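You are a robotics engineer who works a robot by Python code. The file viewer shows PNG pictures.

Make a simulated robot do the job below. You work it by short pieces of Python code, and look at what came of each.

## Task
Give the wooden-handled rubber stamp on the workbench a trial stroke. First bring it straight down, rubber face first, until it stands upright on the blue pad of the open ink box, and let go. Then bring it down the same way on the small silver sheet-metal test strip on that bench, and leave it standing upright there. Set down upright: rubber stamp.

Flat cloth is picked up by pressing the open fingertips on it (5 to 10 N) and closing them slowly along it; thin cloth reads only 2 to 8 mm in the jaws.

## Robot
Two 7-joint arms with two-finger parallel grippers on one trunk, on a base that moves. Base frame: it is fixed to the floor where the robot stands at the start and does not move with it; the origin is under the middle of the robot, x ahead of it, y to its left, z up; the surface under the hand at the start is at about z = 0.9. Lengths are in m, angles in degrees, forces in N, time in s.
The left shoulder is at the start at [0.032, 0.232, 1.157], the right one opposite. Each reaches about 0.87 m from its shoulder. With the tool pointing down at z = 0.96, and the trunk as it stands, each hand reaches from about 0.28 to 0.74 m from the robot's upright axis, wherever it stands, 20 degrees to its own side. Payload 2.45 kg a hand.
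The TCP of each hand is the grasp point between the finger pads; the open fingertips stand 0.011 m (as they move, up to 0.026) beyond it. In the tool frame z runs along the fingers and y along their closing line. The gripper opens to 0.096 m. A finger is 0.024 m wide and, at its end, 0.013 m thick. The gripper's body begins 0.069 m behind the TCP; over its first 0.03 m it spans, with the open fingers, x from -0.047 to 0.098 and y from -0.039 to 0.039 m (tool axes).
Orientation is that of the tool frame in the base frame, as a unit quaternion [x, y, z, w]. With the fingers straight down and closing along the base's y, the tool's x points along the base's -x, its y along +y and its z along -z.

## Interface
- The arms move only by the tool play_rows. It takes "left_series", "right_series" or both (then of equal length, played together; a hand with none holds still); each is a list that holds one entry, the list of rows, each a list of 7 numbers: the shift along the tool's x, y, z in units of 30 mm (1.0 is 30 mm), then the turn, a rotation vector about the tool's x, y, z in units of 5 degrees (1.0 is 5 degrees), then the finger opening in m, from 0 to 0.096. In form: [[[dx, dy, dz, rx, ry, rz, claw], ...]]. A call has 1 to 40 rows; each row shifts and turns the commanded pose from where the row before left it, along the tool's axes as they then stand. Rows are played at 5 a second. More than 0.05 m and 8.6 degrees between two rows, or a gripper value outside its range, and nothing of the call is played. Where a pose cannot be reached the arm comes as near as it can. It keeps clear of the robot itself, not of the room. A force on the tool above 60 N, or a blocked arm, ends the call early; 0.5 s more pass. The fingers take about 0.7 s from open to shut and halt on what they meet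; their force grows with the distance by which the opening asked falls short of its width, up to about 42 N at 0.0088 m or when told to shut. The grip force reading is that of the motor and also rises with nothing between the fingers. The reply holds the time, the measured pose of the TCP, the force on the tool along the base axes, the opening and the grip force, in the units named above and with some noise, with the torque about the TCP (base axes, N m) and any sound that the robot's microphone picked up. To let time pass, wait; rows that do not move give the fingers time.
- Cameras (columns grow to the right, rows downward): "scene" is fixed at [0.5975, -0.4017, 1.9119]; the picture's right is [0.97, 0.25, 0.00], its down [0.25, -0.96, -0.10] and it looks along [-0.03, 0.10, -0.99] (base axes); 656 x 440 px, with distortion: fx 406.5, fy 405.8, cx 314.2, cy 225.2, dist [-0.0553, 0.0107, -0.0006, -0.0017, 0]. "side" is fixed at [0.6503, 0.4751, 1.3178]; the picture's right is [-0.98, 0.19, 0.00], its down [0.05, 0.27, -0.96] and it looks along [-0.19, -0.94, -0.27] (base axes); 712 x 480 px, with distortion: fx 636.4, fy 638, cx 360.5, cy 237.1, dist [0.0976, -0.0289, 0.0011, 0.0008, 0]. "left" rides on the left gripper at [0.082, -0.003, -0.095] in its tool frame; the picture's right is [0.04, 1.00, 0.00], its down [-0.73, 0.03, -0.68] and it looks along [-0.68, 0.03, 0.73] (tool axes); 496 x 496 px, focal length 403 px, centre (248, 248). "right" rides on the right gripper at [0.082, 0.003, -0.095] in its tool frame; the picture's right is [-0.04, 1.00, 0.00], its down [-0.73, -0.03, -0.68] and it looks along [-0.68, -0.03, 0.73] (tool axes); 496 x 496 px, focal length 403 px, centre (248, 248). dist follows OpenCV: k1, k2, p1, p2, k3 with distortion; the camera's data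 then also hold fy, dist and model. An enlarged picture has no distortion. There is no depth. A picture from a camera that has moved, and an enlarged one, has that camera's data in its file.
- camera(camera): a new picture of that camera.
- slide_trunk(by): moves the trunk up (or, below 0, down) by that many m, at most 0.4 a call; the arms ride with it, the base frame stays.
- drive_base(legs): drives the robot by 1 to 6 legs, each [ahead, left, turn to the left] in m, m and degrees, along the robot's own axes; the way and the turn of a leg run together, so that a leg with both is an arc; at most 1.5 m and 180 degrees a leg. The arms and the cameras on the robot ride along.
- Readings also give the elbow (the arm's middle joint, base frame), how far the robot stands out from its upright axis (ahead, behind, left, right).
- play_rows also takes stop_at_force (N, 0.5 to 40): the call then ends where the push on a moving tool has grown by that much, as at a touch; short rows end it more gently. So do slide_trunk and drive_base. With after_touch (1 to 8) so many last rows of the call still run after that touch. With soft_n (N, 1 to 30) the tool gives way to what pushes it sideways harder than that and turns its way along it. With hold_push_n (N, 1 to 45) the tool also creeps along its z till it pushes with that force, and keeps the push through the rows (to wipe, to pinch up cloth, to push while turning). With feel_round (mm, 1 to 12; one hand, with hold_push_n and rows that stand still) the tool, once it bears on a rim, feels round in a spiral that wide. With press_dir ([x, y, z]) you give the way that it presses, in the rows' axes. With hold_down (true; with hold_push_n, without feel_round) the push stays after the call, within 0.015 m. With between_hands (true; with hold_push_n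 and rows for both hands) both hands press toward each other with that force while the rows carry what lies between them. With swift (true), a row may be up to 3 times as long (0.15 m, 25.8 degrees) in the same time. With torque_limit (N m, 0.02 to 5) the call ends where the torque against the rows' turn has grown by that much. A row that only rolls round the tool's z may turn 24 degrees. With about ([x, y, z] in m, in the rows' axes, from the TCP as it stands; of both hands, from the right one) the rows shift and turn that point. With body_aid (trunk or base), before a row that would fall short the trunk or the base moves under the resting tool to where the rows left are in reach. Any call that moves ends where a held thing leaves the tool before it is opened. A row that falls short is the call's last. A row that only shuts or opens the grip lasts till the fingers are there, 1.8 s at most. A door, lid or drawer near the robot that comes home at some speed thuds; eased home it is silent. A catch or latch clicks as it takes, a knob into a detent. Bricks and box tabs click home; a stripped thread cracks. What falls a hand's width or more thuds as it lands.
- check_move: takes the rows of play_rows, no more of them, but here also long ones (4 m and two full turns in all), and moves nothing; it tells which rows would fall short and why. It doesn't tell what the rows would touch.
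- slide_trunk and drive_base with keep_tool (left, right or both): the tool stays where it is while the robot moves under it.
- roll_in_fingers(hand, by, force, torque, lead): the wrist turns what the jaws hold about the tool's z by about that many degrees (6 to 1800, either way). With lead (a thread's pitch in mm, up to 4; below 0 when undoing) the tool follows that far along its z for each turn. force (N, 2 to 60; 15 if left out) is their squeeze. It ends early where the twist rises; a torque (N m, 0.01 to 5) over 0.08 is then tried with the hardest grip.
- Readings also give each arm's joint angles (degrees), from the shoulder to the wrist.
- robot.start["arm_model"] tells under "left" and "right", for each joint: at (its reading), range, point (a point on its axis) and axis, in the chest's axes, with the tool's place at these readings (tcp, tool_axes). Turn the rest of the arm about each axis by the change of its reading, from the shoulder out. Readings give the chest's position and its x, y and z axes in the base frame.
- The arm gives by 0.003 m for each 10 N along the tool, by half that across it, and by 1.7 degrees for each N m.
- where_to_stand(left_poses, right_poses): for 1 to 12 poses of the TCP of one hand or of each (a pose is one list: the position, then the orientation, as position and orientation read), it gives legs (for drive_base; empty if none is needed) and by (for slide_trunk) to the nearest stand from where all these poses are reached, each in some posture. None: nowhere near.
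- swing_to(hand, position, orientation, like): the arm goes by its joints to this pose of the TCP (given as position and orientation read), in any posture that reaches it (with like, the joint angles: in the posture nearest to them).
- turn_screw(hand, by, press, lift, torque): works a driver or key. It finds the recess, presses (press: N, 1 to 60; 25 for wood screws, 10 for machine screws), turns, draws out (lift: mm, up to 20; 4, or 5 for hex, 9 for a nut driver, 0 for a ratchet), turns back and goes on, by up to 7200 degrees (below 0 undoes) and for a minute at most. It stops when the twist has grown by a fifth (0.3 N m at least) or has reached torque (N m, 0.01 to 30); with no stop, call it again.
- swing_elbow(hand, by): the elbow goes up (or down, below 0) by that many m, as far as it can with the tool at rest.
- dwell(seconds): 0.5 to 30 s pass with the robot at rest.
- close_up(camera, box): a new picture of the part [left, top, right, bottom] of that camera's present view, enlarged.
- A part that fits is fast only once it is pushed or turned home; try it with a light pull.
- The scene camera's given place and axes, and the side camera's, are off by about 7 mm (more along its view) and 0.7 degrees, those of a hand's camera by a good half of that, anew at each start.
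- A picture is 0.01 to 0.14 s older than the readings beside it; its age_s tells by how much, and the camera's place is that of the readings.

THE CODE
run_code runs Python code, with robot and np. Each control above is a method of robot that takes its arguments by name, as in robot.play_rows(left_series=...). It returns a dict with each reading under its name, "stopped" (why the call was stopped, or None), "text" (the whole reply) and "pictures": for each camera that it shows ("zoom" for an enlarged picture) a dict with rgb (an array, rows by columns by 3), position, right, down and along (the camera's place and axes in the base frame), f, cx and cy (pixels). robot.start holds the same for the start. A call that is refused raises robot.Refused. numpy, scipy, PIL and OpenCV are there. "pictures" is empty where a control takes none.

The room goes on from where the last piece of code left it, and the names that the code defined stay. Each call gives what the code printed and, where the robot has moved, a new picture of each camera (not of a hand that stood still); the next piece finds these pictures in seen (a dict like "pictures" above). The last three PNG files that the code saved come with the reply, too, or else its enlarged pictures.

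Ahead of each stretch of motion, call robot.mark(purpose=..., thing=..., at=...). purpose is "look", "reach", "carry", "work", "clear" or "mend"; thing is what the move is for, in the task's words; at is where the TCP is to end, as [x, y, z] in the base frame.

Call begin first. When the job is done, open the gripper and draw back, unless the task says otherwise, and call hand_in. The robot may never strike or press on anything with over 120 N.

Request:
begin()

```text
The code runs in /workdir/runs/start0.
t: 0.0
left_position: [0.4512, -0.0246, 1.191]
left_orientation: [0.0, 1.0, 0.001, 0.0]
left_force: [0.2, -0.1, -0.1]
left_ft_torque: [0.02, 0.01, 0.02]
left_grip_width: 0.0958
left_gripper_force: 0.0
left_joint angles: [111.8, 8.8, -73.2, 80.3, -74.1, 111.5, -102.8]
left_elbow: [0.3548, 0.2555, 1.2738]
right_position: [0.3436, -0.3935, 1.1877]
right_orientation: [0.0, 1.0, 0.002, 0.001]
right_force: [-0.9, -0.3, -0.5]
right_ft_torque: [0.0, 0.03, -0.02]
right_grip_width: 0.0958
right_gripper_force: 0.1
right_joint angles: [2.1, 117.6, 25.6, 111.9, -55.2, 99.5, -148.4]
right_elbow: [0.0596, -0.5293, 1.327]
trunk travel left (down, up): [-0.325, 0.242]
robot x, y, heading: [0.0004, 0.0028, -0.1]
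stands out: [0.499, 0.275, 0.325, 0.615]
chest position: [0.0168, -0.0033, 1.1572]
chest axes: [[0.9982, 0.0002, -0.06], [0.0, 1.0, 0.0026], [0.06, -0.0026, 0.9982]]
at 0 s; pictures: scene, right, left, side
```

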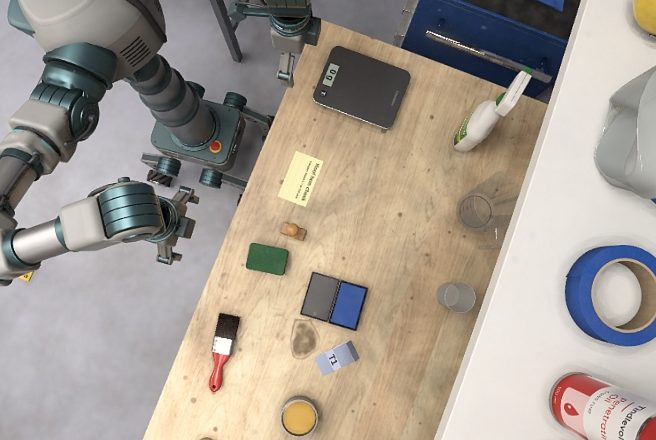

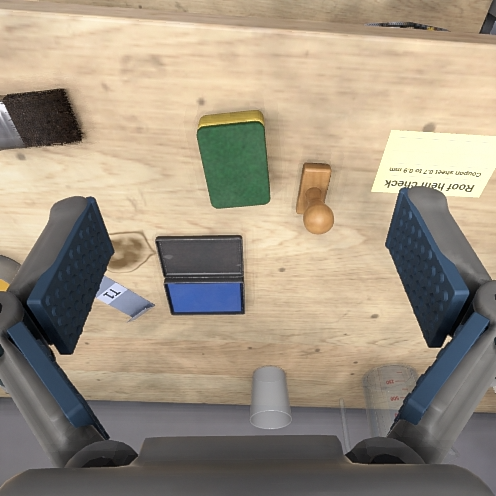

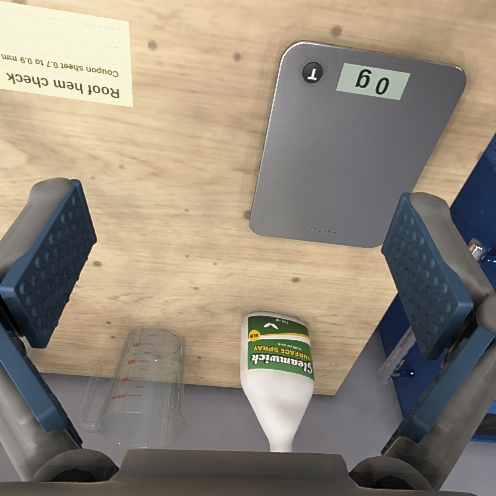

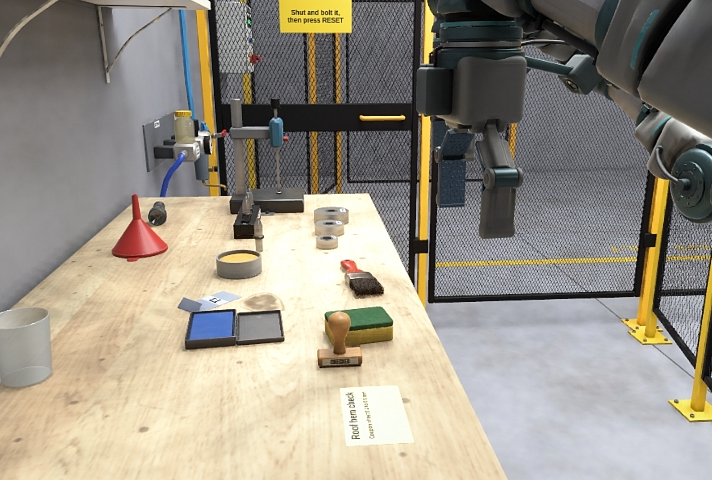

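```python
from PIL import Image
import cv2, json
print(robot.start.keys())
for k,v in robot.start['pictures'].items():
    print(k,{a:(b if a!='rgb' else b.shape) for a,b in v.items()})
z1=robot.close_up(camera='scene',box=[250,200,390,400])
z2=robot.close_up(camera='side',box=[160,270,410,390])
z3=robot.close_up(camera='right',box=[70,140,350,340])
for i,z in enumerate([z1,z2,z3]):
    p=z['pictures']['zoom']; print({a:(b if a!='rgb' else b.shape) for a,b in p.items()})
    Image.fromarray(p['rgb']).save(f'z{i}.png')
```

```text
dict_keys(['stopped', 'text', 't', 'left_position', 'left_orientation', 'left_force', 'left_ft_torque', 'left_grip_width', 'left_gripper_force', 'left_joint angles', 'left_elbow', 'right_position', 'right_orientation', 'right_force', 'right_ft_torque', 'right_grip_width', 'right_gripper_force', 'right_joint angles', 'right_elbow', 'trunk travel left (down, up)', 'robot x, y, heading', 'stands out', 'chest position', 'chest axes', 'pictures', 'arm_model'])
scene {'position': array([ 0.5975, -0.4017,  1.9119]), 'right': array([0.9672, 0.254 , 0.    ]), 'down': array([ 0.2528, -0.9624, -0.0996]), 'along': array([-0.0253,  0.0963, -0.995 ]), 'f': 406.5, 'cx': 314.2, 'cy': 225.2, 'fy': 405.8, 'dist': array([-0.0553,  0.0107, -0.0006, -0.0017,  0.    ]), 'model': 'radial', 'age_s': 0.066, 'rgb': (440, 656, 3)}
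right {'position': array([ 0.2618, -0.3886,  1.2827]), 'right': array([0.0397, 0.9992, 0.001 ]), 'down': array([ 0.733 , -0.0299,  0.6796]), 'along': array([ 0.6791, -0.0263, -0.7336]), 'f': 402.9, 'cx': 248.0, 'cy': 248.0, 'age_s': 0.03, 'rgb': (496, 496, 3)}
left {'position': array([ 0.37  , -0.0287,  1.2852]), 'right': array([-0.0397,  0.9992,  0.001 ]), 'down': array([0.7331, 0.0286, 0.6794]), 'along': array([ 0.6789,  0.0277, -0.7337]), 'f': 402.9, 'cx': 248.0, 'cy': 248.0, 'age_s': 0.041, 'rgb': (496, 496, 3)}
side {'position': array([0.6503, 0.4751, 1.3178]), 'right': array([-0.9811,  0.1933,  0.    ]), 'down': array([ 0.0526,  0.2672, -0.9622]), 'along': array([-0.186 , -0.9441, -0.2723]), 'f': 636.4, 'cx': 360.5, 'cy': 237.1, 'fy': 638.0, 'dist': array([ 0.0976, -0.0289,  0.0011,  0.0008,  0.    ]), 'model': 'radial', 'age_s': 0.065, 'rgb': (480, 712, 3)}
{'position': array([ 0.5975, -0.4017,  1.9119]), 'right': array([0.9672, 0.254 , 0.    ]), 'down': array([ 0.2528, -0.9624, -0.0996]), 'along': array([-0.0253,  0.0963, -0.995 ]), 'f': 889.3, 'cx': 314.6, 'cy': 55.4, 'age_s': 0.066, 'rgb': (444, 656, 3)}
{'position': array([0.6503, 0.4751, 1.3178]), 'right': array([-0.9811,  0.1933,  0.    ]), 'down': array([ 0.0526,  0.2672, -0.9622]), 'along': array([-0.186 , -0.9441, -0.2723]), 'f': 1825.6, 'cx': 570.0, 'cy': -23.3, 'age_s': 0.065, 'rgb': (481, 712, 3)}
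{'position': array([ 0.2618, -0.3886,  1.2827]), 'right': array([0.0397, 0.9992, 0.001 ]), 'down': array([ 0.733 , -0.0299,  0.6796]), 'along': array([ 0.6791, -0.0263, -0.7336]), 'f': 713.7, 'cx': 315.3, 'cy': 262.2, 'age_s': 0.03, 'rgb': (496, 496, 3)}
at 0 s; pictures: z0.png, z1.png, z2.png
```

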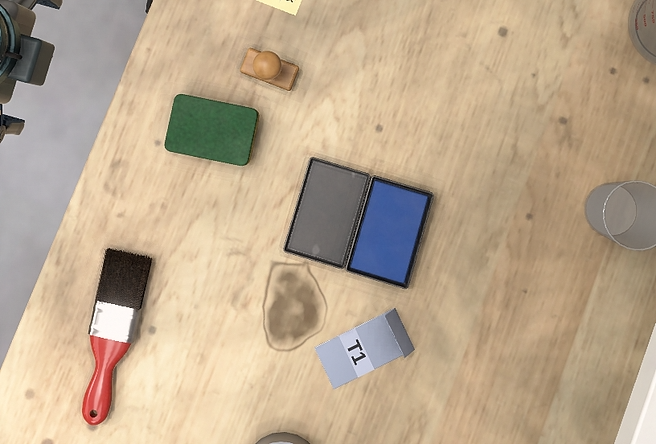

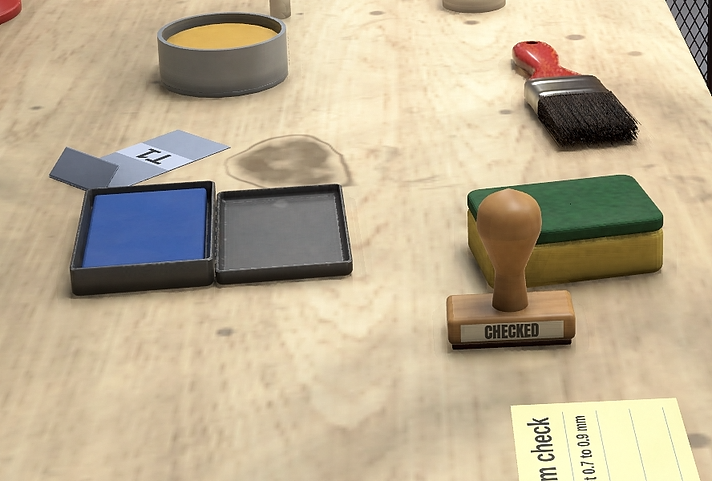

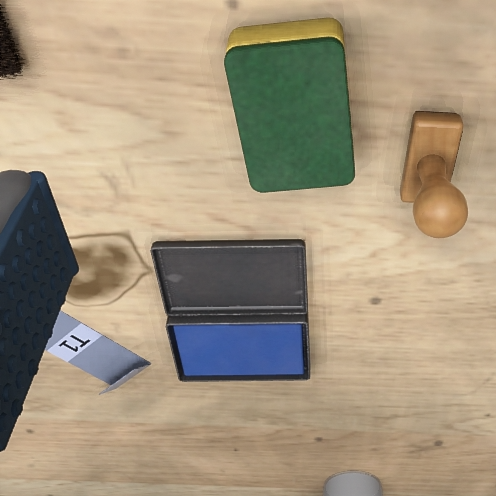

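```python
Z={}
def zoom(name,cam,box):
    p=robot.close_up(camera=cam,box=box)['pictures']['zoom']; Z[name]=p
    Image.fromarray(p['rgb']).save(name+'.png'); print(name,{a:(b if a!='rgb' else b.shape) for a,b in p.items() if a in('f','cx','cy','rgb')}); return p
zoom('sc_strip','scene',[285,312,395,386])
zoom('sd_strip','side',[165,275,285,355])
zoom('r_strip','right',[85,255,175,345]);
```

```text
sc_strip {'f': 2378.0, 'cx': 174.2, 'cy': -510.4, 'rgb': (444, 656, 3)}
sd_strip {'f': 3817.9, 'cx': 1162.8, 'cy': -222.8, 'rgb': (481, 712, 3)}
r_strip {'f': 2220.5, 'cx': 898.3, 'cy': -38.6, 'rgb': (496, 496, 3)}
at 0 s; pictures: sc_strip.png, sd_strip.png, r_strip.png
```

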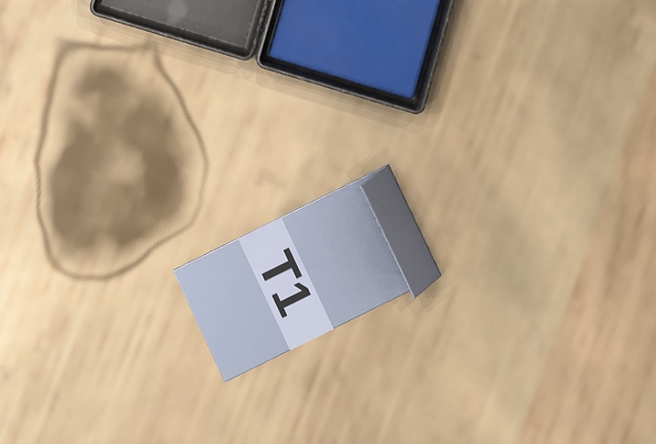

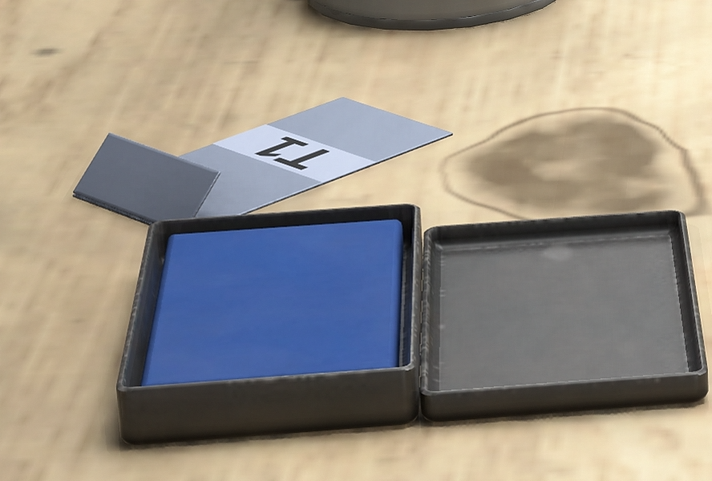

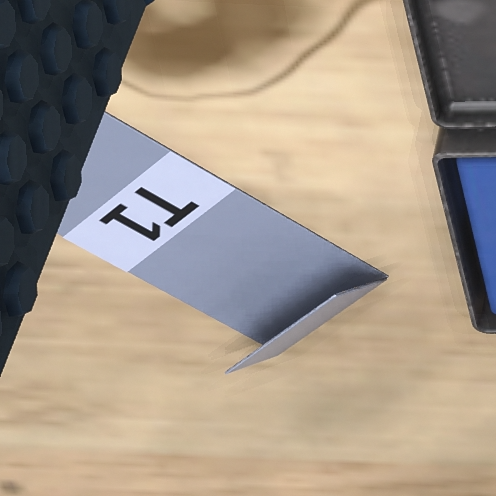

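```python
zoom('sc_stamp','scene',[238,195,348,269])
zoom('sd_stamp','side',[280,300,400,380])
zoom('r_stamp','right',[270,153,360,243]);
```

```text
sc_stamp {'f': 2420.1, 'cx': 454.2, 'cy': 181.0, 'rgb': (444, 656, 3)}
sd_stamp {'f': 3784.7, 'cx': 477.5, 'cy': -367.0, 'rgb': (481, 712, 3)}
r_stamp {'f': 2220.5, 'cx': -121.2, 'cy': 523.6, 'rgb': (496, 496, 3)}
at 0 s; pictures: sc_stamp.png, sd_stamp.png, r_stamp.png
```

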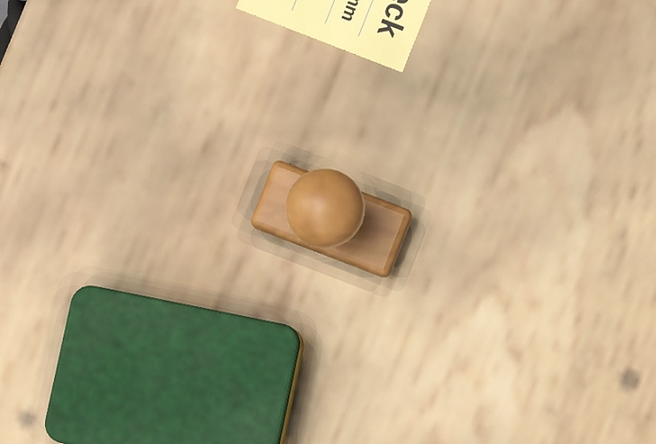

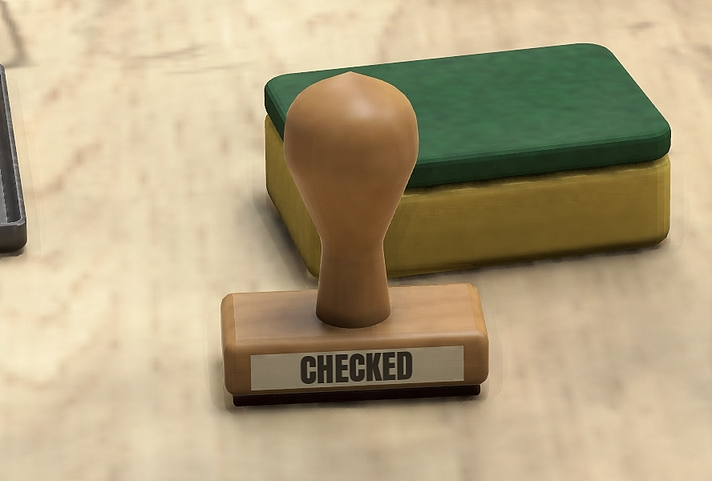

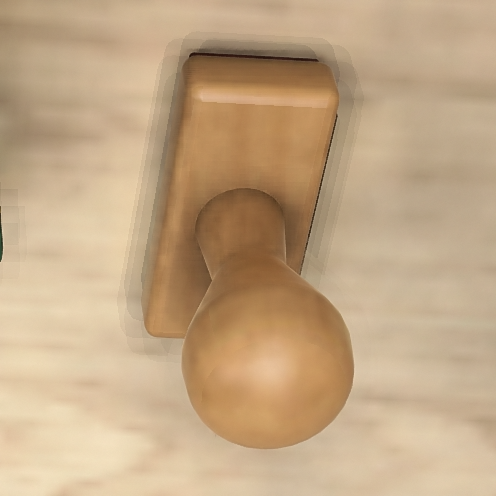

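```python
zoom('sc_box','scene',[280,265,390,339])
zoom('r_box','right',[145,220,255,330]);
zoom('sd_all','side',[0,170,460,480]);
```

```text
sc_box {'f': 2408.5, 'cx': 203.3, 'cy': -236.6, 'rgb': (444, 656, 3)}
r_box {'f': 1816.8, 'cx': 464.4, 'cy': 126.3, 'rgb': (496, 496, 3)}
sd_all {'f': 1003.9, 'cx': 554.7, 'cy': 105.2, 'rgb': (481, 712, 3)}
at 0 s; pictures: sc_box.png, r_box.png, sd_all.png
```

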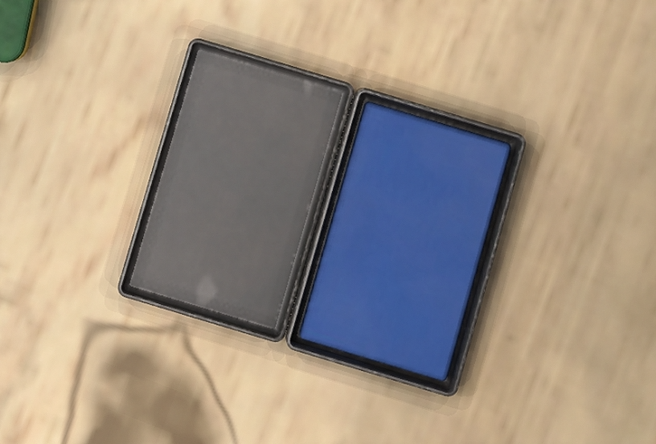

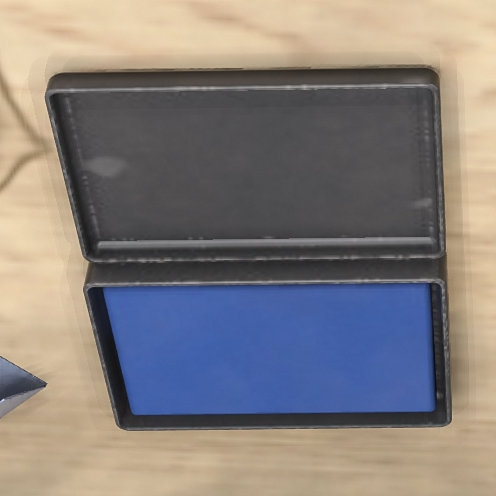

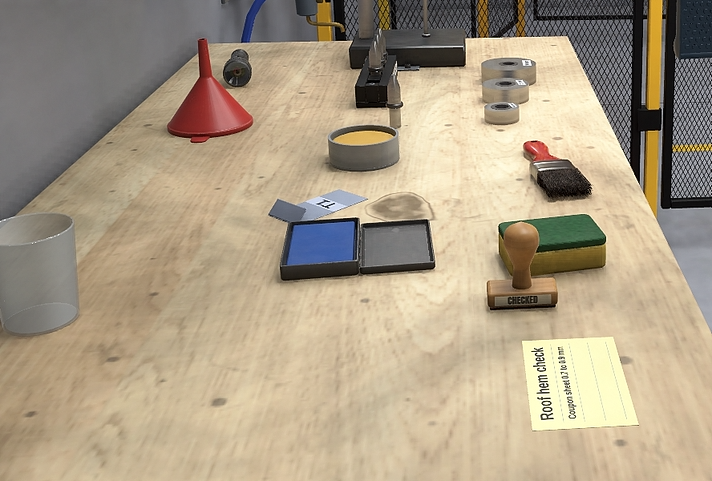

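```python
from scipy.optimize import least_squares
from scipy.spatial.transform import Rotation as R
def ray(p,u,v):
    d=p['along']+p['right']*(u-p['cx'])/p['f']+p['down']*(v-p['cy'])/p['f']; return np.array(p['position']),d/np.linalg.norm(d)
def onz(p,u,v,z):
    o,d=ray(p,u,v); return o+d*(z-o[2])/d[2]
def tri(obs):
    A=np.zeros((3,3));b=np.zeros(3)
    for n,u,v in obs:
        o,d=ray(Z[n],u,v);M=np.eye(3)-np.outer(d,d);A+=M;b+=M@o
    x=np.linalg.solve(A,b)
    return x,[round(1000*np.linalg.norm(np.cross(x-ray(Z[n],u,v)[0],ray(Z[n],u,v)[1])),1) for n,u,v in obs]
OBS={
'knob':[('sc_stamp',325.5,207),('r_stamp',268,363),('sd_stamp',351,140)],
'bx_-x+y':[('sc_box',358,89),('r_box',447,280),('sd_strip',419,368)],
'bx_+x+y':[('sc_box',526,135),('r_box',452,427),('sd_strip',117,390)],
'bx_+x-y':[('sc_box',455,396),('r_box',119,430),('sd_strip',149,221)],
'bx_-x-y':[('sc_box',287,345),('r_box',84,283),('sd_strip',419,204)],
'lid_+y':[('sc_box',191,38),('r_box',439,84),('sd_strip',709,373)],
'lid_-y':[('sc_box',118,292),('r_box',46,90),('sd_strip',684,210)],
'pad_+x-y':[('sc_box',446,379),('r_box',133,415),('sd_strip',169,234)],
'pad_-x-y':[('sc_box',300,337),('sd_strip',402,219)],
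'pad_+x+y':[('sc_box',510,143),('r_box',435,411)],
'A':[('sc_strip',174,270),('sd_strip',453,134)],
'B':[('sc_strip',225,381),('sd_strip',344,97)],
'C':[('sc_strip',388,165),('r_strip',388,277)],
'D':[('sc_strip',441,275),('sd_strip',73,195)],
'E':[('sc_strip',361,185),('sd_strip',221,172),('r_strip',335,295)],
'F':[('sc_strip',415,297),('sd_strip',109,133),('r_strip',226,373)],
'L1':[('sc_strip',239,239),('sd_strip',376,162),('r_strip',170,152)],
'L2':[('sc_strip',283,217),('sd_strip',325,184),('r_strip',236,189)],
'L3':[('sc_strip',333,329),('sd_strip',214,145),('r_strip',130,272)],
'L4':[('sc_strip',290,350),('sd_strip',266,124),('r_strip',62,237)],
}
for k,o in OBS.items():
    x,e=tri(o);print(k,x.round(4),e)
```

```text
knob [ 0.5233 -0.3299  0.9631] [np.float64(4.6), np.float64(3.9), np.float64(2.3)]
bx_-x+y [ 0.6646 -0.4145  0.9178] [np.float64(5.3), np.float64(5.5), np.float64(2.2)]
bx_+x+y [ 0.7363 -0.4157  0.9174] [np.float64(4.4), np.float64(5.2), np.float64(2.0)]
bx_+x-y [ 0.7345 -0.5246  0.9171] [np.float64(4.0), np.float64(5.4), np.float64(2.4)]
bx_-x-y [ 0.663  -0.5225  0.9173] [np.float64(4.0), np.float64(5.0), np.float64(2.5)]
lid_+y [ 0.5931 -0.4126  0.9107] [np.float64(4.8), np.float64(4.8), np.float64(2.2)]
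lid_-y [ 0.5911 -0.5205  0.9108] [np.float64(4.0), np.float64(4.6), np.float64(2.4)]
pad_+x-y [ 0.7293 -0.5193  0.9151] [np.float64(4.0), np.float64(5.3), np.float64(2.4)]
pad_-x-y [ 0.6681 -0.5216  0.9161] [np.float64(1.5), np.float64(1.5)]
pad_+x+y [ 0.7343 -0.4206  0.9091] [np.float64(3.9), np.float64(3.9)]
A [ 0.6529 -0.6171  0.9037] [np.float64(1.1), np.float64(1.1)]
B [ 0.6848 -0.6546  0.904 ] [np.float64(0.7), np.float64(0.7)]
C [ 0.7309 -0.5506  0.8963] [np.float64(4.2), np.float64(4.2)]
D [ 0.7606 -0.5912  0.9028] [np.float64(0.6), np.float64(0.6)]
E [ 0.717  -0.5587  0.9168] [np.float64(3.8), np.float64(2.3), np.float64(5.1)]
F [ 0.7497 -0.596   0.9167] [np.float64(3.8), np.float64(2.4), np.float64(5.4)]
L1 [ 0.6753 -0.5948  0.9027] [np.float64(3.8), np.float64(2.3), np.float64(5.1)]
L2 [ 0.6903 -0.5816  0.9023] [np.float64(4.1), np.float64(2.4), np.float64(5.0)]
L3 [ 0.7224 -0.6192  0.9023] [np.float64(4.4), np.float64(2.2), np.float64(5.7)]
L4 [ 0.7074 -0.6325  0.9026] [np.float64(3.7), np.float64(2.3), np.float64(5.3)]
at 0 s; pictures: none, as the robot has not moved
```

```python
def camof(n): return {'sc':'scene','sd':'side','r':'right','l':'left'}.get(n.split('_')[0],n.split('_')[0])
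def proj(p,X,c=np.zeros(6)):
    Rc=R.from_rotvec(c[3:]).as_matrix()
    d=Rc.T@(np.asarray(X)-p['position']-c[:3])
    z=d@p['along'];return np.array([p['cx']+p['f']*(d@p['right'])/z,p['cy']+p['f']*(d@p['down'])/z])
def BA(OBS,cams,sig):
    keys=list(OBS);X0=np.array([tri(OBS[k])[0] for k in keys]);nc=len(cams)
    def res(v):
        C=v[:6*nc].reshape(nc,6);X=v[6*nc:].reshape(-1,3);r=[]
        for i,c in enumerate(cams):
            r+=list(C[i,:3]/sig[c][0])+list(C[i,3:]/np.radians(sig[c][1]))
        for k,x in zip(keys,X):
            for n,u,w in OBS[k]:
                r+=list((proj(Z[n],x,C[cams.index(camof(n))])-[u,w])/(3 if k=='knob' else 1.5))
        return np.array(r)
    s=least_squares(res,np.r_[np.zeros(6*nc),X0.ravel()],loss='soft_l1',x_scale=0.01)
    C=s.x[:6*nc].reshape(nc,6);X=s.x[6*nc:].reshape(-1,3)
    return dict(zip(cams,C)),dict(zip(keys,X)),s
C,X,s=BA(OBS,['scene','side','right'],{'scene':(.005,.45),'side':(.005,.45),'right':(.0025,.25)})
print(np.sqrt(np.mean(s.fun**2)))
for k in C:print(k,(C[k][:3]*1000).round(1),np.degrees(C[k][3:]).round(2))
for k in X:print(k,X[k].round(4))
def corr(p,c):
    Rc=R.from_rotvec(c[3:]).as_matrix();q=dict(p);q['position']=p['position']+c[:3]
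    for a in('right','down','along'):q[a]=Rc@p[a]
    return q
for h in('right',):
    print(robot.start['arm_model'][h])
def Q(yaw): return (R.from_euler('z',yaw,degrees=True)*R.from_quat([0,1,0,0])).as_quat()
sc=robot.start['pictures']['scene']
for nm,(u,v,z) in {'edge1':(318,20,.9),'edge2':(145,438,.9),'yellow':(27,277,0),'leg':(238,58,0),'wheelFR':(210,178,0.05),'wheelFL':(235,100,0.05),'wheelB':(165,170,0.05),'shelf':(500,250,1.5)}.items():
    print(nm,onz(sc,u,v,z).round(3))
```

```text
0.42887915085865375
scene [-1.2  1.1  1.7] [0.36 0.12 0.46]
side [ 1.4 -1.3 -3.9] [ 0.15 -0.02 -0.03]
right [-0.   0.   0.4] [ 0.01 -0.03 -0.03]
knob [ 0.5232 -0.3263  0.9603]
bx_-x+y [ 0.6642 -0.4097  0.9156]
bx_+x+y [ 0.736  -0.4112  0.9153]
bx_+x-y [ 0.7343 -0.5203  0.9147]
bx_-x-y [ 0.6628 -0.5186  0.9147]
lid_+y [ 0.5929 -0.4086  0.9082]
lid_-y [ 0.591  -0.517   0.9079]
pad_+x-y [ 0.7291 -0.515   0.9127]
pad_-x-y [ 0.6675 -0.5142  0.9126]
pad_+x+y [ 0.7307 -0.4164  0.9127]
A [ 0.6527 -0.6101  0.8995]
B [ 0.6847 -0.6475  0.8997]
C [ 0.7275 -0.5454  0.8999]
D [ 0.7601 -0.5831  0.8993]
E [ 0.7169 -0.5546  0.9142]
F [ 0.7496 -0.5918  0.914 ]
L1 [ 0.6753 -0.591   0.8999]
L2 [ 0.6902 -0.5776  0.8996]
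L3 [ 0.7223 -0.6147  0.8997]
L4 [ 0.7074 -0.6285  0.8998]
{'at': [2.14, 117.56, 25.62, 111.86, -55.16, 99.55, -148.44], 'range': [[-66.0, 170.0], [-23.0, 147.0], [-147.0, 147.0], [2.0, 144.0], [-164.0, 164.0], [-115.0, 115.0], [-172.0, 172.0]], 'point': [[0.0159, -0.1584, 0.0015], [0.0159, -0.2294, 0.0017], [0.0139, -0.3205, 0.0495], [0.0363, -0.5271, 0.1739], [0.1298, -0.4975, 0.2137], [0.3083, -0.3863, 0.2602], [0.3118, -0.3865, 0.2053]], 'axis': [[-0.0002, -1.0, 0.0026], [-0.9992, 0.0001, -0.0407], [-0.019, -0.8853, 0.4646], [-0.4646, 0.4193, 0.78], [0.8287, 0.5162, 0.2161], [-0.5215, 0.8525, -0.0364], [0.0627, -0.0042, -0.998]], 'slides': [False, False, False, False, False, False, False], 'tcp': [0.3213, -0.3871, 0.054], 'tool_axes': [[-0.998, 0.0008, -0.0627], [0.0011, 1.0, -0.0042], [0.0627, -0.0042, -0.998]]}
edge1 [0.443 0.224 0.9  ]
edge2 [ 0.312 -0.898  0.9  ]
yellow [-0.686 -0.792  0.   ]
leg [-0.025  0.489  0.   ]
wheelFR [ 0.025 -0.131  0.05 ]
wheelFL [0.034 0.261 0.05 ]
wheelB [-0.189 -0.148  0.05 ]
shelf [ 0.775 -0.338  1.5  ]
at 0 s; pictures: none, as the robot has not moved
```

```python
zoom('sc_base','scene',[60,30,330,230])
zoom('sc_floor','scene',[0,150,330,440]);
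```

```text
sc_base {'f': 874.7, 'cx': 591.6, 'cy': 433.0, 'rgb': (444, 656, 3)}
sc_floor {'f': 597.3, 'cx': 533.1, 'cy': 113.7, 'rgb': (444, 656, 3)}
at 0 s; pictures: sc_base.png, sc_floor.png
```

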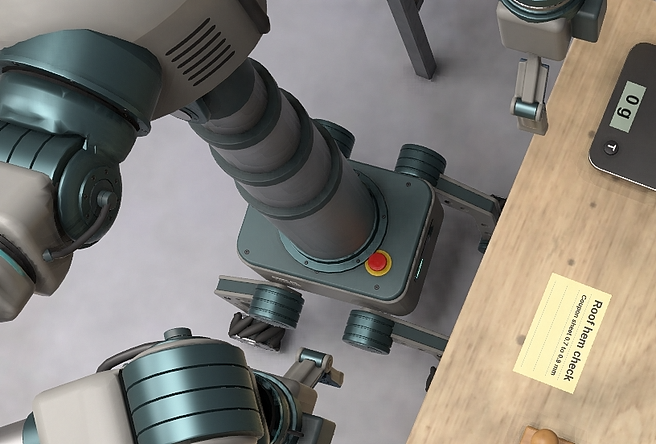

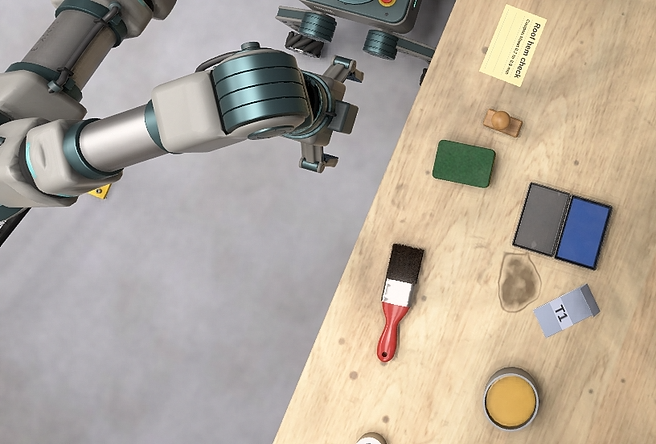

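```python
ZC={n:corr(p,C[camof(n)]) for n,p in Z.items()}
def ony(p,u,v,y):
    o,d=ray(p,u,v); return o+d*(y-o[1])/d[1]
for nm,(u,v) in {'top':(351,72),'wideL':(284,140),'wideR':(419,140),'neck':(353,245),'foot':(353,312)}.items():
    print(nm,ony(ZC['sd_stamp'],u,v,-0.3263).round(4))
print('rubber',onz(ZC['sd_stamp'],233,406,.899).round(4),onz(ZC['sd_stamp'],481,396,.899).round(4))
print('rubber r',onz(ZC['r_stamp'],190,54,.899).round(4),onz(ZC['r_stamp'],318,60,.899).round(4))
cs=np.array([onz(ZC['sc_stamp'],u,v,.917) for u,v in[(275,158),(414,210),(388,279),(249,226)]]);print(cs.round(4),cs.mean(0))
a=(cs[1]-cs[0]+cs[2]-cs[3])/2;print('len',np.linalg.norm(a),'yaw',np.degrees(np.arctan2(a[1],a[0])),'w',np.linalg.norm(cs[1]-cs[2]))
print('sponge',[onz(ZC['sc_stamp'],u,v,.932).round(3) for u,v in[(80,285),(302,328)]])
padc=np.mean([X[k] for k in X if k.startswith('bx')],0);print('pad',padc)
b=X['bx_-x+y']-X['bx_-x-y']+X['bx_+x+y']-X['bx_+x-y'];print('pad yaw',np.degrees(np.arctan2(b[1],b[0])))
u=X['C']-X['A']+X['D']-X['B'];L=np.linalg.norm(u)/2;u/=np.linalg.norm(u);m=(X['A']+X['B'])/2
print('strip len',L,'yaw',np.degrees(np.arctan2(u[1],u[0])),'flange at',((X['E']+X['F'])/2-m)@u,'w',np.linalg.norm(X['A']-X['B']))
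stripc=m+u*0.042;print(stripc)
P=[[0.6993,-0.465,0.973,*Q(-91)],[0.6993,-0.465,1.03,*Q(-91)],[*stripc[:2],0.96,*Q(-139)],[*stripc[:2],1.08,*Q(-139)]]
P=[[float(x) for x in p] for p in P]
print(robot.where_to_stand(right_poses=P)['text'])
print(robot.where_to_stand(right_poses=P+[[0.523,-0.326,0.96,*map(float,Q(-5))]])['text'])
zoom('r_under','right',[0,0,496,120]);
```

```text
top [ 0.5232 -0.3263  0.9773]
wideL [ 0.539  -0.3263  0.9617]
wideR [ 0.5074 -0.3263  0.9591]
neck [ 0.5231 -0.3263  0.9339]
foot [ 0.5233 -0.3263  0.9168]
rubber [ 0.5529 -0.3193  0.899 ] [ 0.4953 -0.313   0.899 ]
rubber r [ 0.4939 -0.336   0.899 ] [ 0.4963 -0.3107  0.899 ]
[[ 0.4939 -0.3082  0.917 ]
 [ 0.5552 -0.3141  0.917 ]
 [ 0.5524 -0.3444  0.917 ]
 [ 0.4911 -0.3383  0.917 ]] [ 0.52315657 -0.32625819  0.917     ]
len 0.061582626581191506 yaw -5.556868018069159 w 0.030507008781932108
sponge [array([ 0.433, -0.38 ,  0.932]), array([ 0.525, -0.374,  0.932])]
pad [ 0.69932826 -0.46497683  0.91503515]
pad yaw 89.20561379071245
strip len 0.09900956282607545 yaw 40.68405046352966 flange at 0.08514874436997176 w 0.049209998163477486
[ 0.70058836 -0.60142159  0.89958624]
legs: [[0.15, -0.225, 0.0]]
by: 0.0
legs: [[0.15, -0.225, 0.0]]
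by: 0.0
r_under {'f': 402.9, 'cx': 248.0, 'cy': 248.0, 'rgb': (496, 496, 3)}
at 0 s; pictures: scene, side, r_under.png
```

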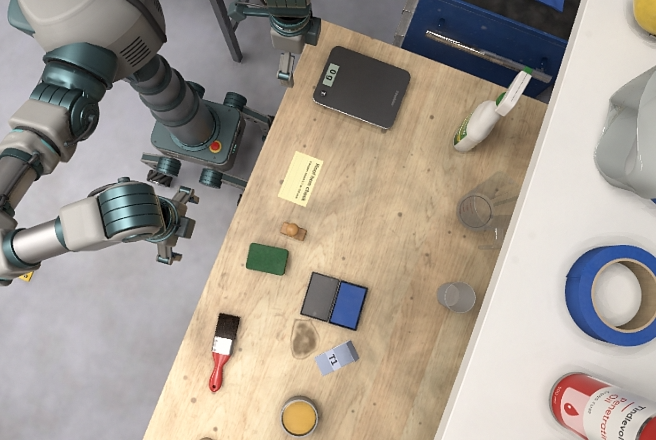

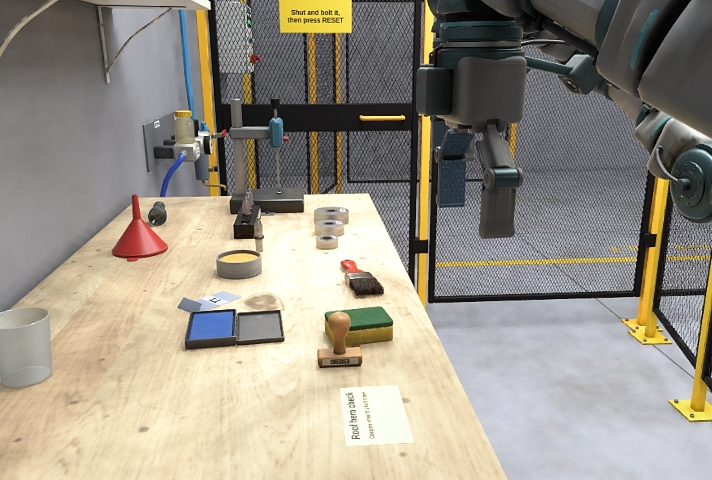

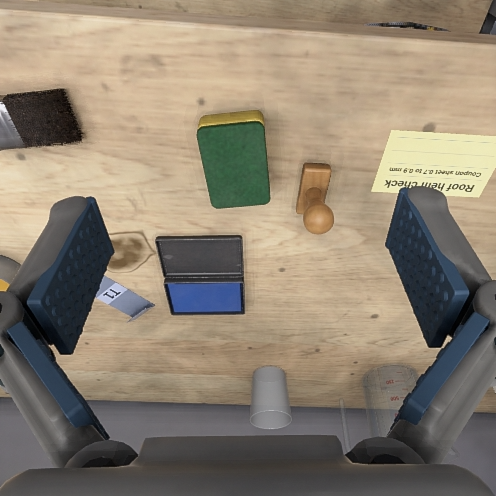

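```python
p=corr(zoom('sc_wheels','scene',[130,85,300,215]),C['scene'])
R0=R.from_quat([0,1,0,0])
def rot(yaw): return R.from_euler('z',yaw,degrees=True)*R0
def rows_from(p0,r0,poses):
    rows=[];p=np.array(p0,float);r=r0
    for q,s,g in poses:
        q=np.array(q,float)
        rows.append([*map(float,r.inv().apply(q-p)/0.03),*map(float,np.degrees((r.inv()*s).as_rotvec())/5),float(g)])
        p,r=q,s
    return rows
st=robot.start
for dx,dy,th in[(0.0,-0.3,0),(0.02,-0.3,0),(0.035,-0.3,0),(0.05,-0.3,0)]:
    def T(p,yaw): return (R.from_euler('z',-th,degrees=True).apply(np.array(p)-[dx,dy,0]),rot(yaw-th),0.03)
    poses=[([0.523,-0.326,0.96],rot(-5.5),.06),([0.523,-0.326,1.03],rot(-5.5),.03),T([0.699,-0.465,1.03],-91),T([0.699,-0.465,0.973],-91),T([0.699,-0.465,1.02],-91),T([0.70,-0.601,1.02],-139),T([0.70,-0.601,0.96],-139),T([0.70,-0.601,1.05],-139)]
    r=robot.check_move(right_series=[rows_from(st['right_position'],R.from_quat(st['right_orientation']),poses)])
    print(dx,dy,th,r['text'])
```

```text
sc_wheels {'f': 1363.2, 'cx': 665.1, 'cy': 478.0, 'rgb': (444, 656, 3)}
0.0 -0.3 0 right hand would fall short: row 3, 4, 5, 6, 7, 8 (row 3: joint 1, 2 at its end (1 is at the shoulder); short by 0.129 m and 46.0 degrees; no clear posture reaches the last pose from here; it does with the base 0.1 m ahead and 0.0 to the left; it does with the tool turned by [20.0, -23.0, 0.0] degrees about the base axes; with body_aid the robot looks for a place from which the rows are in reach)
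0.02 -0.3 0 right hand would fall short: row 3, 4, 5, 6, 7, 8 (row 3: joint 1, 2 at its end (1 is at the shoulder); short by 0.114 m and 43.0 degrees; another posture of the arm reaches the last pose; with body_aid the robot looks for a place from which the rows are in reach)
0.035 -0.3 0 right hand would fall short: row 3, 4, 5, 6, 7, 8 (row 3: joint 1, 2 at its end (1 is at the shoulder); short by 0.102 m and 40.0 degrees; another posture of the arm reaches the last pose; with body_aid the robot looks for a place from which the rows are in reach)
0.05 -0.3 0 right hand would fall short: row 3, 4, 5, 6, 7, 8 (row 3: joint 1, 2 at its end (1 is at the shoulder); short by 0.09 m and 37.0 degrees; another posture of the arm reaches the last pose; with body_aid the robot looks for a place from which the rows are in reach)
at 0 s; pictures: scene, side, sc_wheels.png
```

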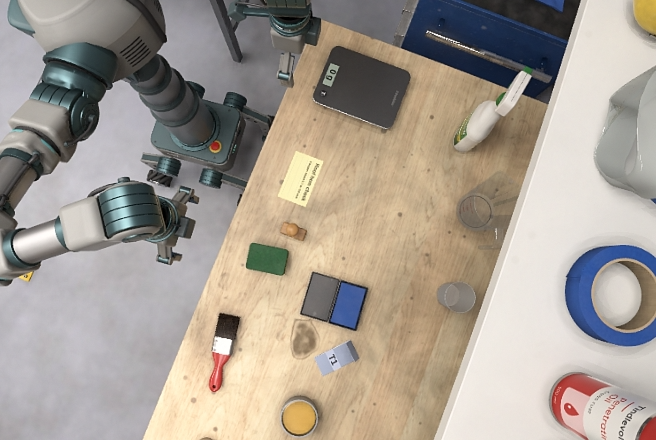

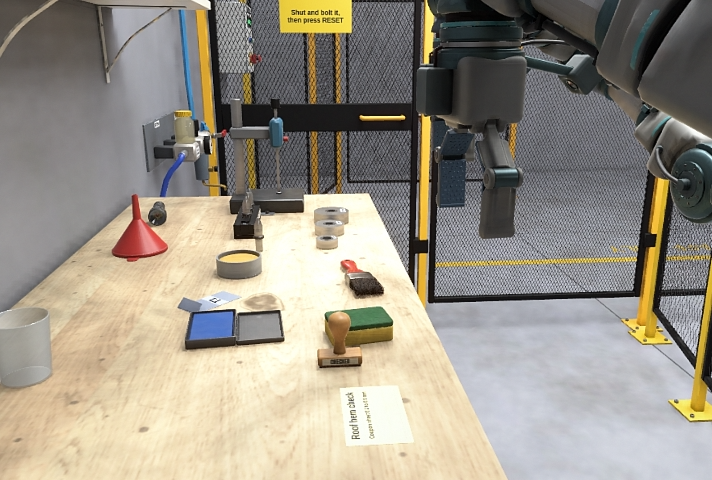

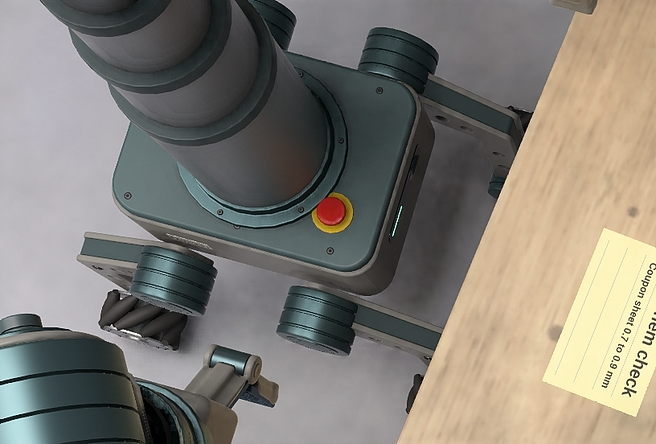

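```python
AM=st['arm_model']['right'];q0=np.array(AM['at']);rng=np.array(AM['range'])
CH=np.array(st['chest axes']).T;CP=np.array(st['chest position'])
def FK(q,full=False):
    Rm=np.eye(3);t=np.zeros(3);pts=[]
    for i in range(7):
        a=np.array(AM['axis'][i]);pt=np.array(AM['point'][i]);pts.append(CP+CH@(Rm@pt+t))
        Ri=R.from_rotvec(a/np.linalg.norm(a)*np.radians(q[i]-q0[i])).as_matrix()
        t=t+Rm@(pt-Ri@pt);Rm=Rm@Ri
    p=CP+CH@(Rm@np.array(AM['tcp'])+t);r=R.from_matrix(CH@Rm@np.array(AM['tool_axes']).T)
    return (p,r,pts) if full else (p,r)
print(FK(q0)[0],FK(q0)[1].as_quat())
def IK(p,r,qi,w=2e-5):
    def f(q):
        a,b=FK(q);return np.r_[a-p,0.2*(b*r.inv()).as_rotvec(),w*(q-qi)]
    s=least_squares(f,np.clip(qi,rng[:,0]+2.1,rng[:,1]-2.1),bounds=(rng[:,0]+2,rng[:,1]-2));return s.x,np.linalg.norm(s.fun[:6])
np.set_printoptions(suppress=True,linewidth=160)
rs=np.random.RandomState(0)
def sols(p,r,n=40):
    out=[]
    for i in range(n):
        q,e=IK(np.array(p),r,rs.uniform(rng[:,0],rng[:,1]),w=3e-6)
        if e<1e-3: out.append(q)
    return sorted(out,key=lambda q:q[0])
for nm,p_,y_ in[('pre',[0.523,-0.326,1.06],-5.5),('pad',[0.699-0.035,-0.165,0.975],-91),('strip',[0.70-0.035,-0.301,0.96],-139)]:
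    print(nm)
    for q in sols(p_,rot(y_),30): print(q.round(0),FK(q,True)[2][3].round(2))
```

```text
[ 0.34076166 -0.39047614  1.19081834] [ 4.02340404e-04  9.99998673e-01 -8.12804512e-04  1.35309394e-03]
pre
[-64. 127.  75.  90. 104. -94.  41.] [ 0.25 -0.49  1.24]
[-36. 144.  27.  90. 132. -69.  29.] [ 0.24 -0.42  1.36]
[ -36.  145.   26.   90.  -47.   68. -152.] [ 0.23 -0.42  1.36]
[-36. 145.  25.  90. 134. -68.  28.] [ 0.24 -0.42  1.36]
[  87.   50.  -62.   90.   86. -113.   43.] [ 0.27 -0.48  1.14]
[  87.   50.  -62.   90.   86. -113.   43.] [ 0.27 -0.48  1.14]
[  87.   50.  -62.   90.   86. -113.   43.] [ 0.27 -0.48  1.14]
[  87.   50.  -62.   90.  -94.  113. -137.] [ 0.27 -0.48  1.15]
[  87.   50.  -62.   90.   86. -113.   43.] [ 0.27 -0.48  1.15]
[  87.   50.  -62.   90.  -94.  113. -137.] [ 0.27 -0.48  1.15]
[ 101.   53.  -83.   90.  -85.  103. -137.] [ 0.26 -0.49  1.19]
[ 111.   53.  -97.   90.  -80.   97. -138.] [ 0.25 -0.49  1.22]
[ 135.  -21.  135.   90. -132.  -69.  -39.] [ 0.29 -0.13  1.36]
[135. -21. 135.  90.  48.  69. 141.] [ 0.29 -0.13  1.36]
[136. -20. 137.  90.  46.  68. 142.] [ 0.29 -0.13  1.37]
[138. -18. 140.  90.  43.  66. 144.] [ 0.29 -0.14  1.37]
[139. -17. 142.  90.  41.  65. 145.] [ 0.28 -0.15  1.38]
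[ 140.   41. -145.   90.  -55.   74. -148.] [ 0.24 -0.44  1.34]
[140. -15. 145.  90.  38.  64. 147.] [ 0.28 -0.16  1.39]
pad
[ 76. -14.  20.  44. 155. 113. -92.] [ 0.36 -0.16  1.08]
[ 76. -14.  20.  44. 155. 113. -92.] [ 0.36 -0.16  1.08]
[  76.    2.  -23.   44.   25. -113.  106.] [ 0.37 -0.23  1.08]
[  76.    2.  -23.   44.   25. -113.  106.] [ 0.37 -0.23  1.08]
[  76.    2.  -23.   44.   25. -113.  106.] [ 0.37 -0.23  1.08]
[  76.    2.  -24.   44. -155.  113.  -73.] [ 0.37 -0.23  1.08]
[  76.    2.  -24.   44. -155.  113.  -73.] [ 0.37 -0.23  1.08]
[  76.    2.  -24.   44. -155.  113.  -73.] [ 0.37 -0.23  1.08]
[  77.    4.  -29.   44.   31. -112.  109.] [ 0.37 -0.24  1.09]
[  77.    4.  -30.   44.   32. -112.  109.] [ 0.37 -0.24  1.09]
[  80.  -21.   43.   44.  -50. -107.   80.] [ 0.36 -0.13  1.11]
[  84.   11.  -56.   44.   60. -104.  117.] [ 0.37 -0.28  1.12]
[  89.   14.  -70.   44. -107.   99.  -61.] [ 0.37 -0.29  1.14]
[ 103.   13. -111.   44.  -70.   84.  -62.] [ 0.37 -0.29  1.2 ]
[ 110.    9. -133.   44.  -49.   77.  -66.] [ 0.37 -0.27  1.23]
[ 110.    9. -134.   44.  132.  -77.  114.] [ 0.37 -0.27  1.24]
[ 113.    6. -145.   44.  144.  -74.  110.] [ 0.36 -0.25  1.25]
strip
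[  73.    9.   -7.   43.   10. -113.  137.] [ 0.36 -0.28  1.07]
[  73.    9.   -7.   43.   10. -113.  137.] [ 0.36 -0.28  1.07]
[  74.   12.  -14.   43. -162.  112.  -40.] [ 0.36 -0.3   1.07]
[ 75.  -2.  24.  43. 155. 111. -57.] [ 0.37 -0.23  1.08]
[  76.   -5.   32.   43.  -34. -110.  121.] [ 0.37 -0.22  1.08]
[  77.   19.  -36.   43.   42. -108.  148.] [ 0.36 -0.33  1.09]
[  77.   19.  -37.   43.   43. -108.  148.] [ 0.36 -0.33  1.09]
[  80.   -9.   45.   43.  -48. -106.  116.] [ 0.37 -0.2   1.1 ]
[  85.   25.  -63.   43. -112.  100.  -26.] [ 0.35 -0.35  1.12]
[  86.  -13.   66.   43.  -68. -100.  112.] [ 0.37 -0.18  1.12]
[ 87.  26. -70.  43.  73. -98. 154.] [ 0.35 -0.36  1.13]
[ 88.  26. -72.  43.  75. -97. 155.] [ 0.35 -0.36  1.14]
[ 91.  27. -83.  43. -96.  93. -25.] [ 0.35 -0.36  1.15]
[ 94.  27. -89.  43.  89. -91. 155.] [ 0.35 -0.36  1.16]
[ 97. -14.  99.  43.  81.  87. -69.] [ 0.37 -0.18  1.18]
[ 108.   -9.  134.   43. -132.  -75.  116.] [ 0.37 -0.2   1.23]
[111.  -6. 143.  43.  39.  73. -61.] [ 0.37 -0.21  1.24]
[ 111.   -6.  143.   43. -141.  -73.  119.] [ 0.37 -0.21  1.24]
[ 111.   19. -145.   43.  -41.   73.  -33.] [ 0.36 -0.33  1.23]
[111.  -6. 145.  43.  37.  72. -60.] [ 0.37 -0.22  1.24]
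at 0 s; pictures: none, as the robot has not moved
```

```python
for seed in([90,50,-66,90,-92,111,-137],[101,53,-83,90,-85,103,-137],[111,53,-97,90,-80,97,-138]):
    qg,e=IK(np.array([0.523,-0.326,1.06]),rot(-5.5),np.array(seed,float));print(qg.round(1),e)
    for t_ in np.linspace(0,1,11):
        p_,r_,pts=FK(q0+(qg-q0)*t_,True);print('  ',round(t_,1),p_.round(3),r_.apply([0,0,1]).round(2),'elbow',pts[3].round(2))
```

```text
[  89.6   51.2  -66.2   89.8  -92.5  110.9 -136.9] 1.0555427918300697e-07
   0.0 [ 0.341 -0.39   1.191] [ 0. -0. -1.] elbow [ 0.06 -0.53  1.33]
   0.1 [ 0.339 -0.433  1.177] [ 0.04  0.07 -1.  ] elbow [ 0.04 -0.55  1.29]
   0.2 [ 0.34  -0.463  1.154] [ 0.06  0.13 -0.99] elbow [ 0.04 -0.56  1.25]
   0.3 [ 0.348 -0.48   1.126] [ 0.07  0.2  -0.98] elbow [ 0.04 -0.57  1.21]
   0.4 [ 0.363 -0.483  1.096] [ 0.07  0.25 -0.97] elbow [ 0.06 -0.58  1.17]
   0.5 [ 0.385 -0.473  1.07 ] [ 0.05  0.29 -0.96] elbow [ 0.08 -0.57  1.14]
   0.6 [ 0.412 -0.453  1.049] [ 0.02  0.3  -0.95] elbow [ 0.12 -0.56  1.12]
   0.7 [ 0.441 -0.425  1.038] [-0.    0.28 -0.96] elbow [ 0.16 -0.55  1.11]
   0.8 [ 0.47  -0.392  1.036] [-0.02  0.22 -0.97] elbow [ 0.2  -0.53  1.12]
   0.9 [ 0.498 -0.358  1.043] [-0.02  0.13 -0.99] elbow [ 0.24 -0.51  1.13]
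   1.0 [ 0.523 -0.326  1.06 ] [-0. -0. -1.] elbow [ 0.27 -0.48  1.15]
[ 101.1   53.2  -83.1   89.8  -85.3  103.1 -137.1] 3.750421670116974e-08
   0.0 [ 0.341 -0.39   1.191] [ 0. -0. -1.] elbow [ 0.06 -0.53  1.33]
   0.1 [ 0.338 -0.432  1.176] [ 0.04  0.08 -1.  ] elbow [ 0.04 -0.55  1.29]
   0.2 [ 0.34  -0.461  1.151] [ 0.07  0.16 -0.98] elbow [ 0.03 -0.56  1.25]
   0.3 [ 0.348 -0.475  1.121] [ 0.08  0.24 -0.97] elbow [ 0.04 -0.57  1.21]
   0.4 [ 0.365 -0.475  1.09 ] [ 0.07  0.3  -0.95] elbow [ 0.05 -0.58  1.18]
   0.5 [ 0.389 -0.461  1.064] [ 0.05  0.34 -0.94] elbow [ 0.08 -0.57  1.15]
   0.6 [ 0.417 -0.437  1.045] [ 0.02  0.35 -0.94] elbow [ 0.12 -0.57  1.13]
   0.7 [ 0.446 -0.407  1.034] [-0.01  0.33 -0.95] elbow [ 0.16 -0.55  1.13]
   0.8 [ 0.474 -0.375  1.034] [-0.03  0.26 -0.97] elbow [ 0.2  -0.54  1.14]
   0.9 [ 0.5   -0.347  1.042] [-0.03  0.15 -0.99] elbow [ 0.23 -0.51  1.16]
   1.0 [ 0.523 -0.326  1.06 ] [ 0.  0. -1.] elbow [ 0.26 -0.49  1.19]
[ 110.7   53.2  -97.1   89.8  -79.6   97.  -137.9] 5.7790096767643316e-08
   0.0 [ 0.341 -0.39   1.191] [ 0. -0. -1.] elbow [ 0.06 -0.53  1.33]
   0.1 [ 0.338 -0.432  1.174] [ 0.04  0.09 -0.99] elbow [ 0.04 -0.55  1.29]
   0.2 [ 0.34  -0.46   1.147] [ 0.07  0.19 -0.98] elbow [ 0.03 -0.56  1.25]
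   0.3 [ 0.35  -0.471  1.115] [ 0.08  0.28 -0.96] elbow [ 0.04 -0.57  1.21]
   0.4 [ 0.368 -0.466  1.083] [ 0.07  0.35 -0.93] elbow [ 0.05 -0.58  1.18]
   0.5 [ 0.394 -0.447  1.057] [ 0.05  0.4  -0.92] elbow [ 0.08 -0.57  1.15]
   0.6 [ 0.422 -0.419  1.039] [ 0.01  0.4  -0.91] elbow [ 0.12 -0.57  1.14]
   0.7 [ 0.45  -0.388  1.03 ] [-0.02  0.37 -0.93] elbow [ 0.16 -0.55  1.14]
   0.8 [ 0.477 -0.358  1.031] [-0.04  0.29 -0.96] elbow [ 0.2  -0.53  1.15]
   0.9 [ 0.501 -0.336  1.04 ] [-0.04  0.16 -0.99] elbow [ 0.23 -0.51  1.18]
   1.0 [ 0.523 -0.326  1.06 ] [ 0. -0. -1.] elbow [ 0.25 -0.49  1.22]
at 0 s; pictures: none, as the robot has not moved
```

```python
qg,e=IK(np.array([0.523,-0.326,1.065]),rot(-5.5),np.array([95,52,-75,90,-89,107,-137.]))
robot.mark(purpose='reach',thing='rubber stamp',at=[0.523,-0.326,0.96])
r=robot.swing_to(hand='right',position=[0.523,-0.326,1.065],orientation=[float(x) for x in Q(-5.5)],like=[float(x) for x in qg])
print(r['text']);last=r
```

```text
t: 4.4
left_position: [0.4514, -0.0245, 1.1912]
left_orientation: [0.0, 1.0, 0.001, -0.001]
left_force: [0.3, 0.1, -0.2]
left_ft_torque: [0.01, 0.0, 0.01]
left_grip_width: 0.0958
left_gripper_force: 0.1
left_joint angles: [111.3, 8.9, -73.4, 80.8, -74.3, 111.2, -102.5]
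left_elbow: [0.3566, 0.2558, 1.2799]
right_position: [0.5226, -0.3261, 1.0657]
right_orientation: [0.046, 0.999, -0.001, -0.002]
right_force: [0.2, -0.2, -0.1]
right_ft_torque: [0.01, -0.02, -0.03]
right_grip_width: 0.0958
right_gripper_force: 0.0
right_joint angles: [96.8, 52.8, -76.3, 90.6, -87.7, 106.7, -136.3]
right_elbow: [0.2627, -0.4872, 1.1831]
trunk travel left (down, up): [-0.325, 0.242]
robot x, y, heading: [0.0004, 0.0028, -0.1]
stands out: [0.576, 0.275, 0.326, 0.565]
chest position: [0.017, -0.0033, 1.1618]
chest axes: [[0.9983, 0.0001, -0.0578], [0.0, 1.0, 0.0022], [0.0578, -0.0022, 0.9983]]
at 4 s; pictures: scene, right, side
```

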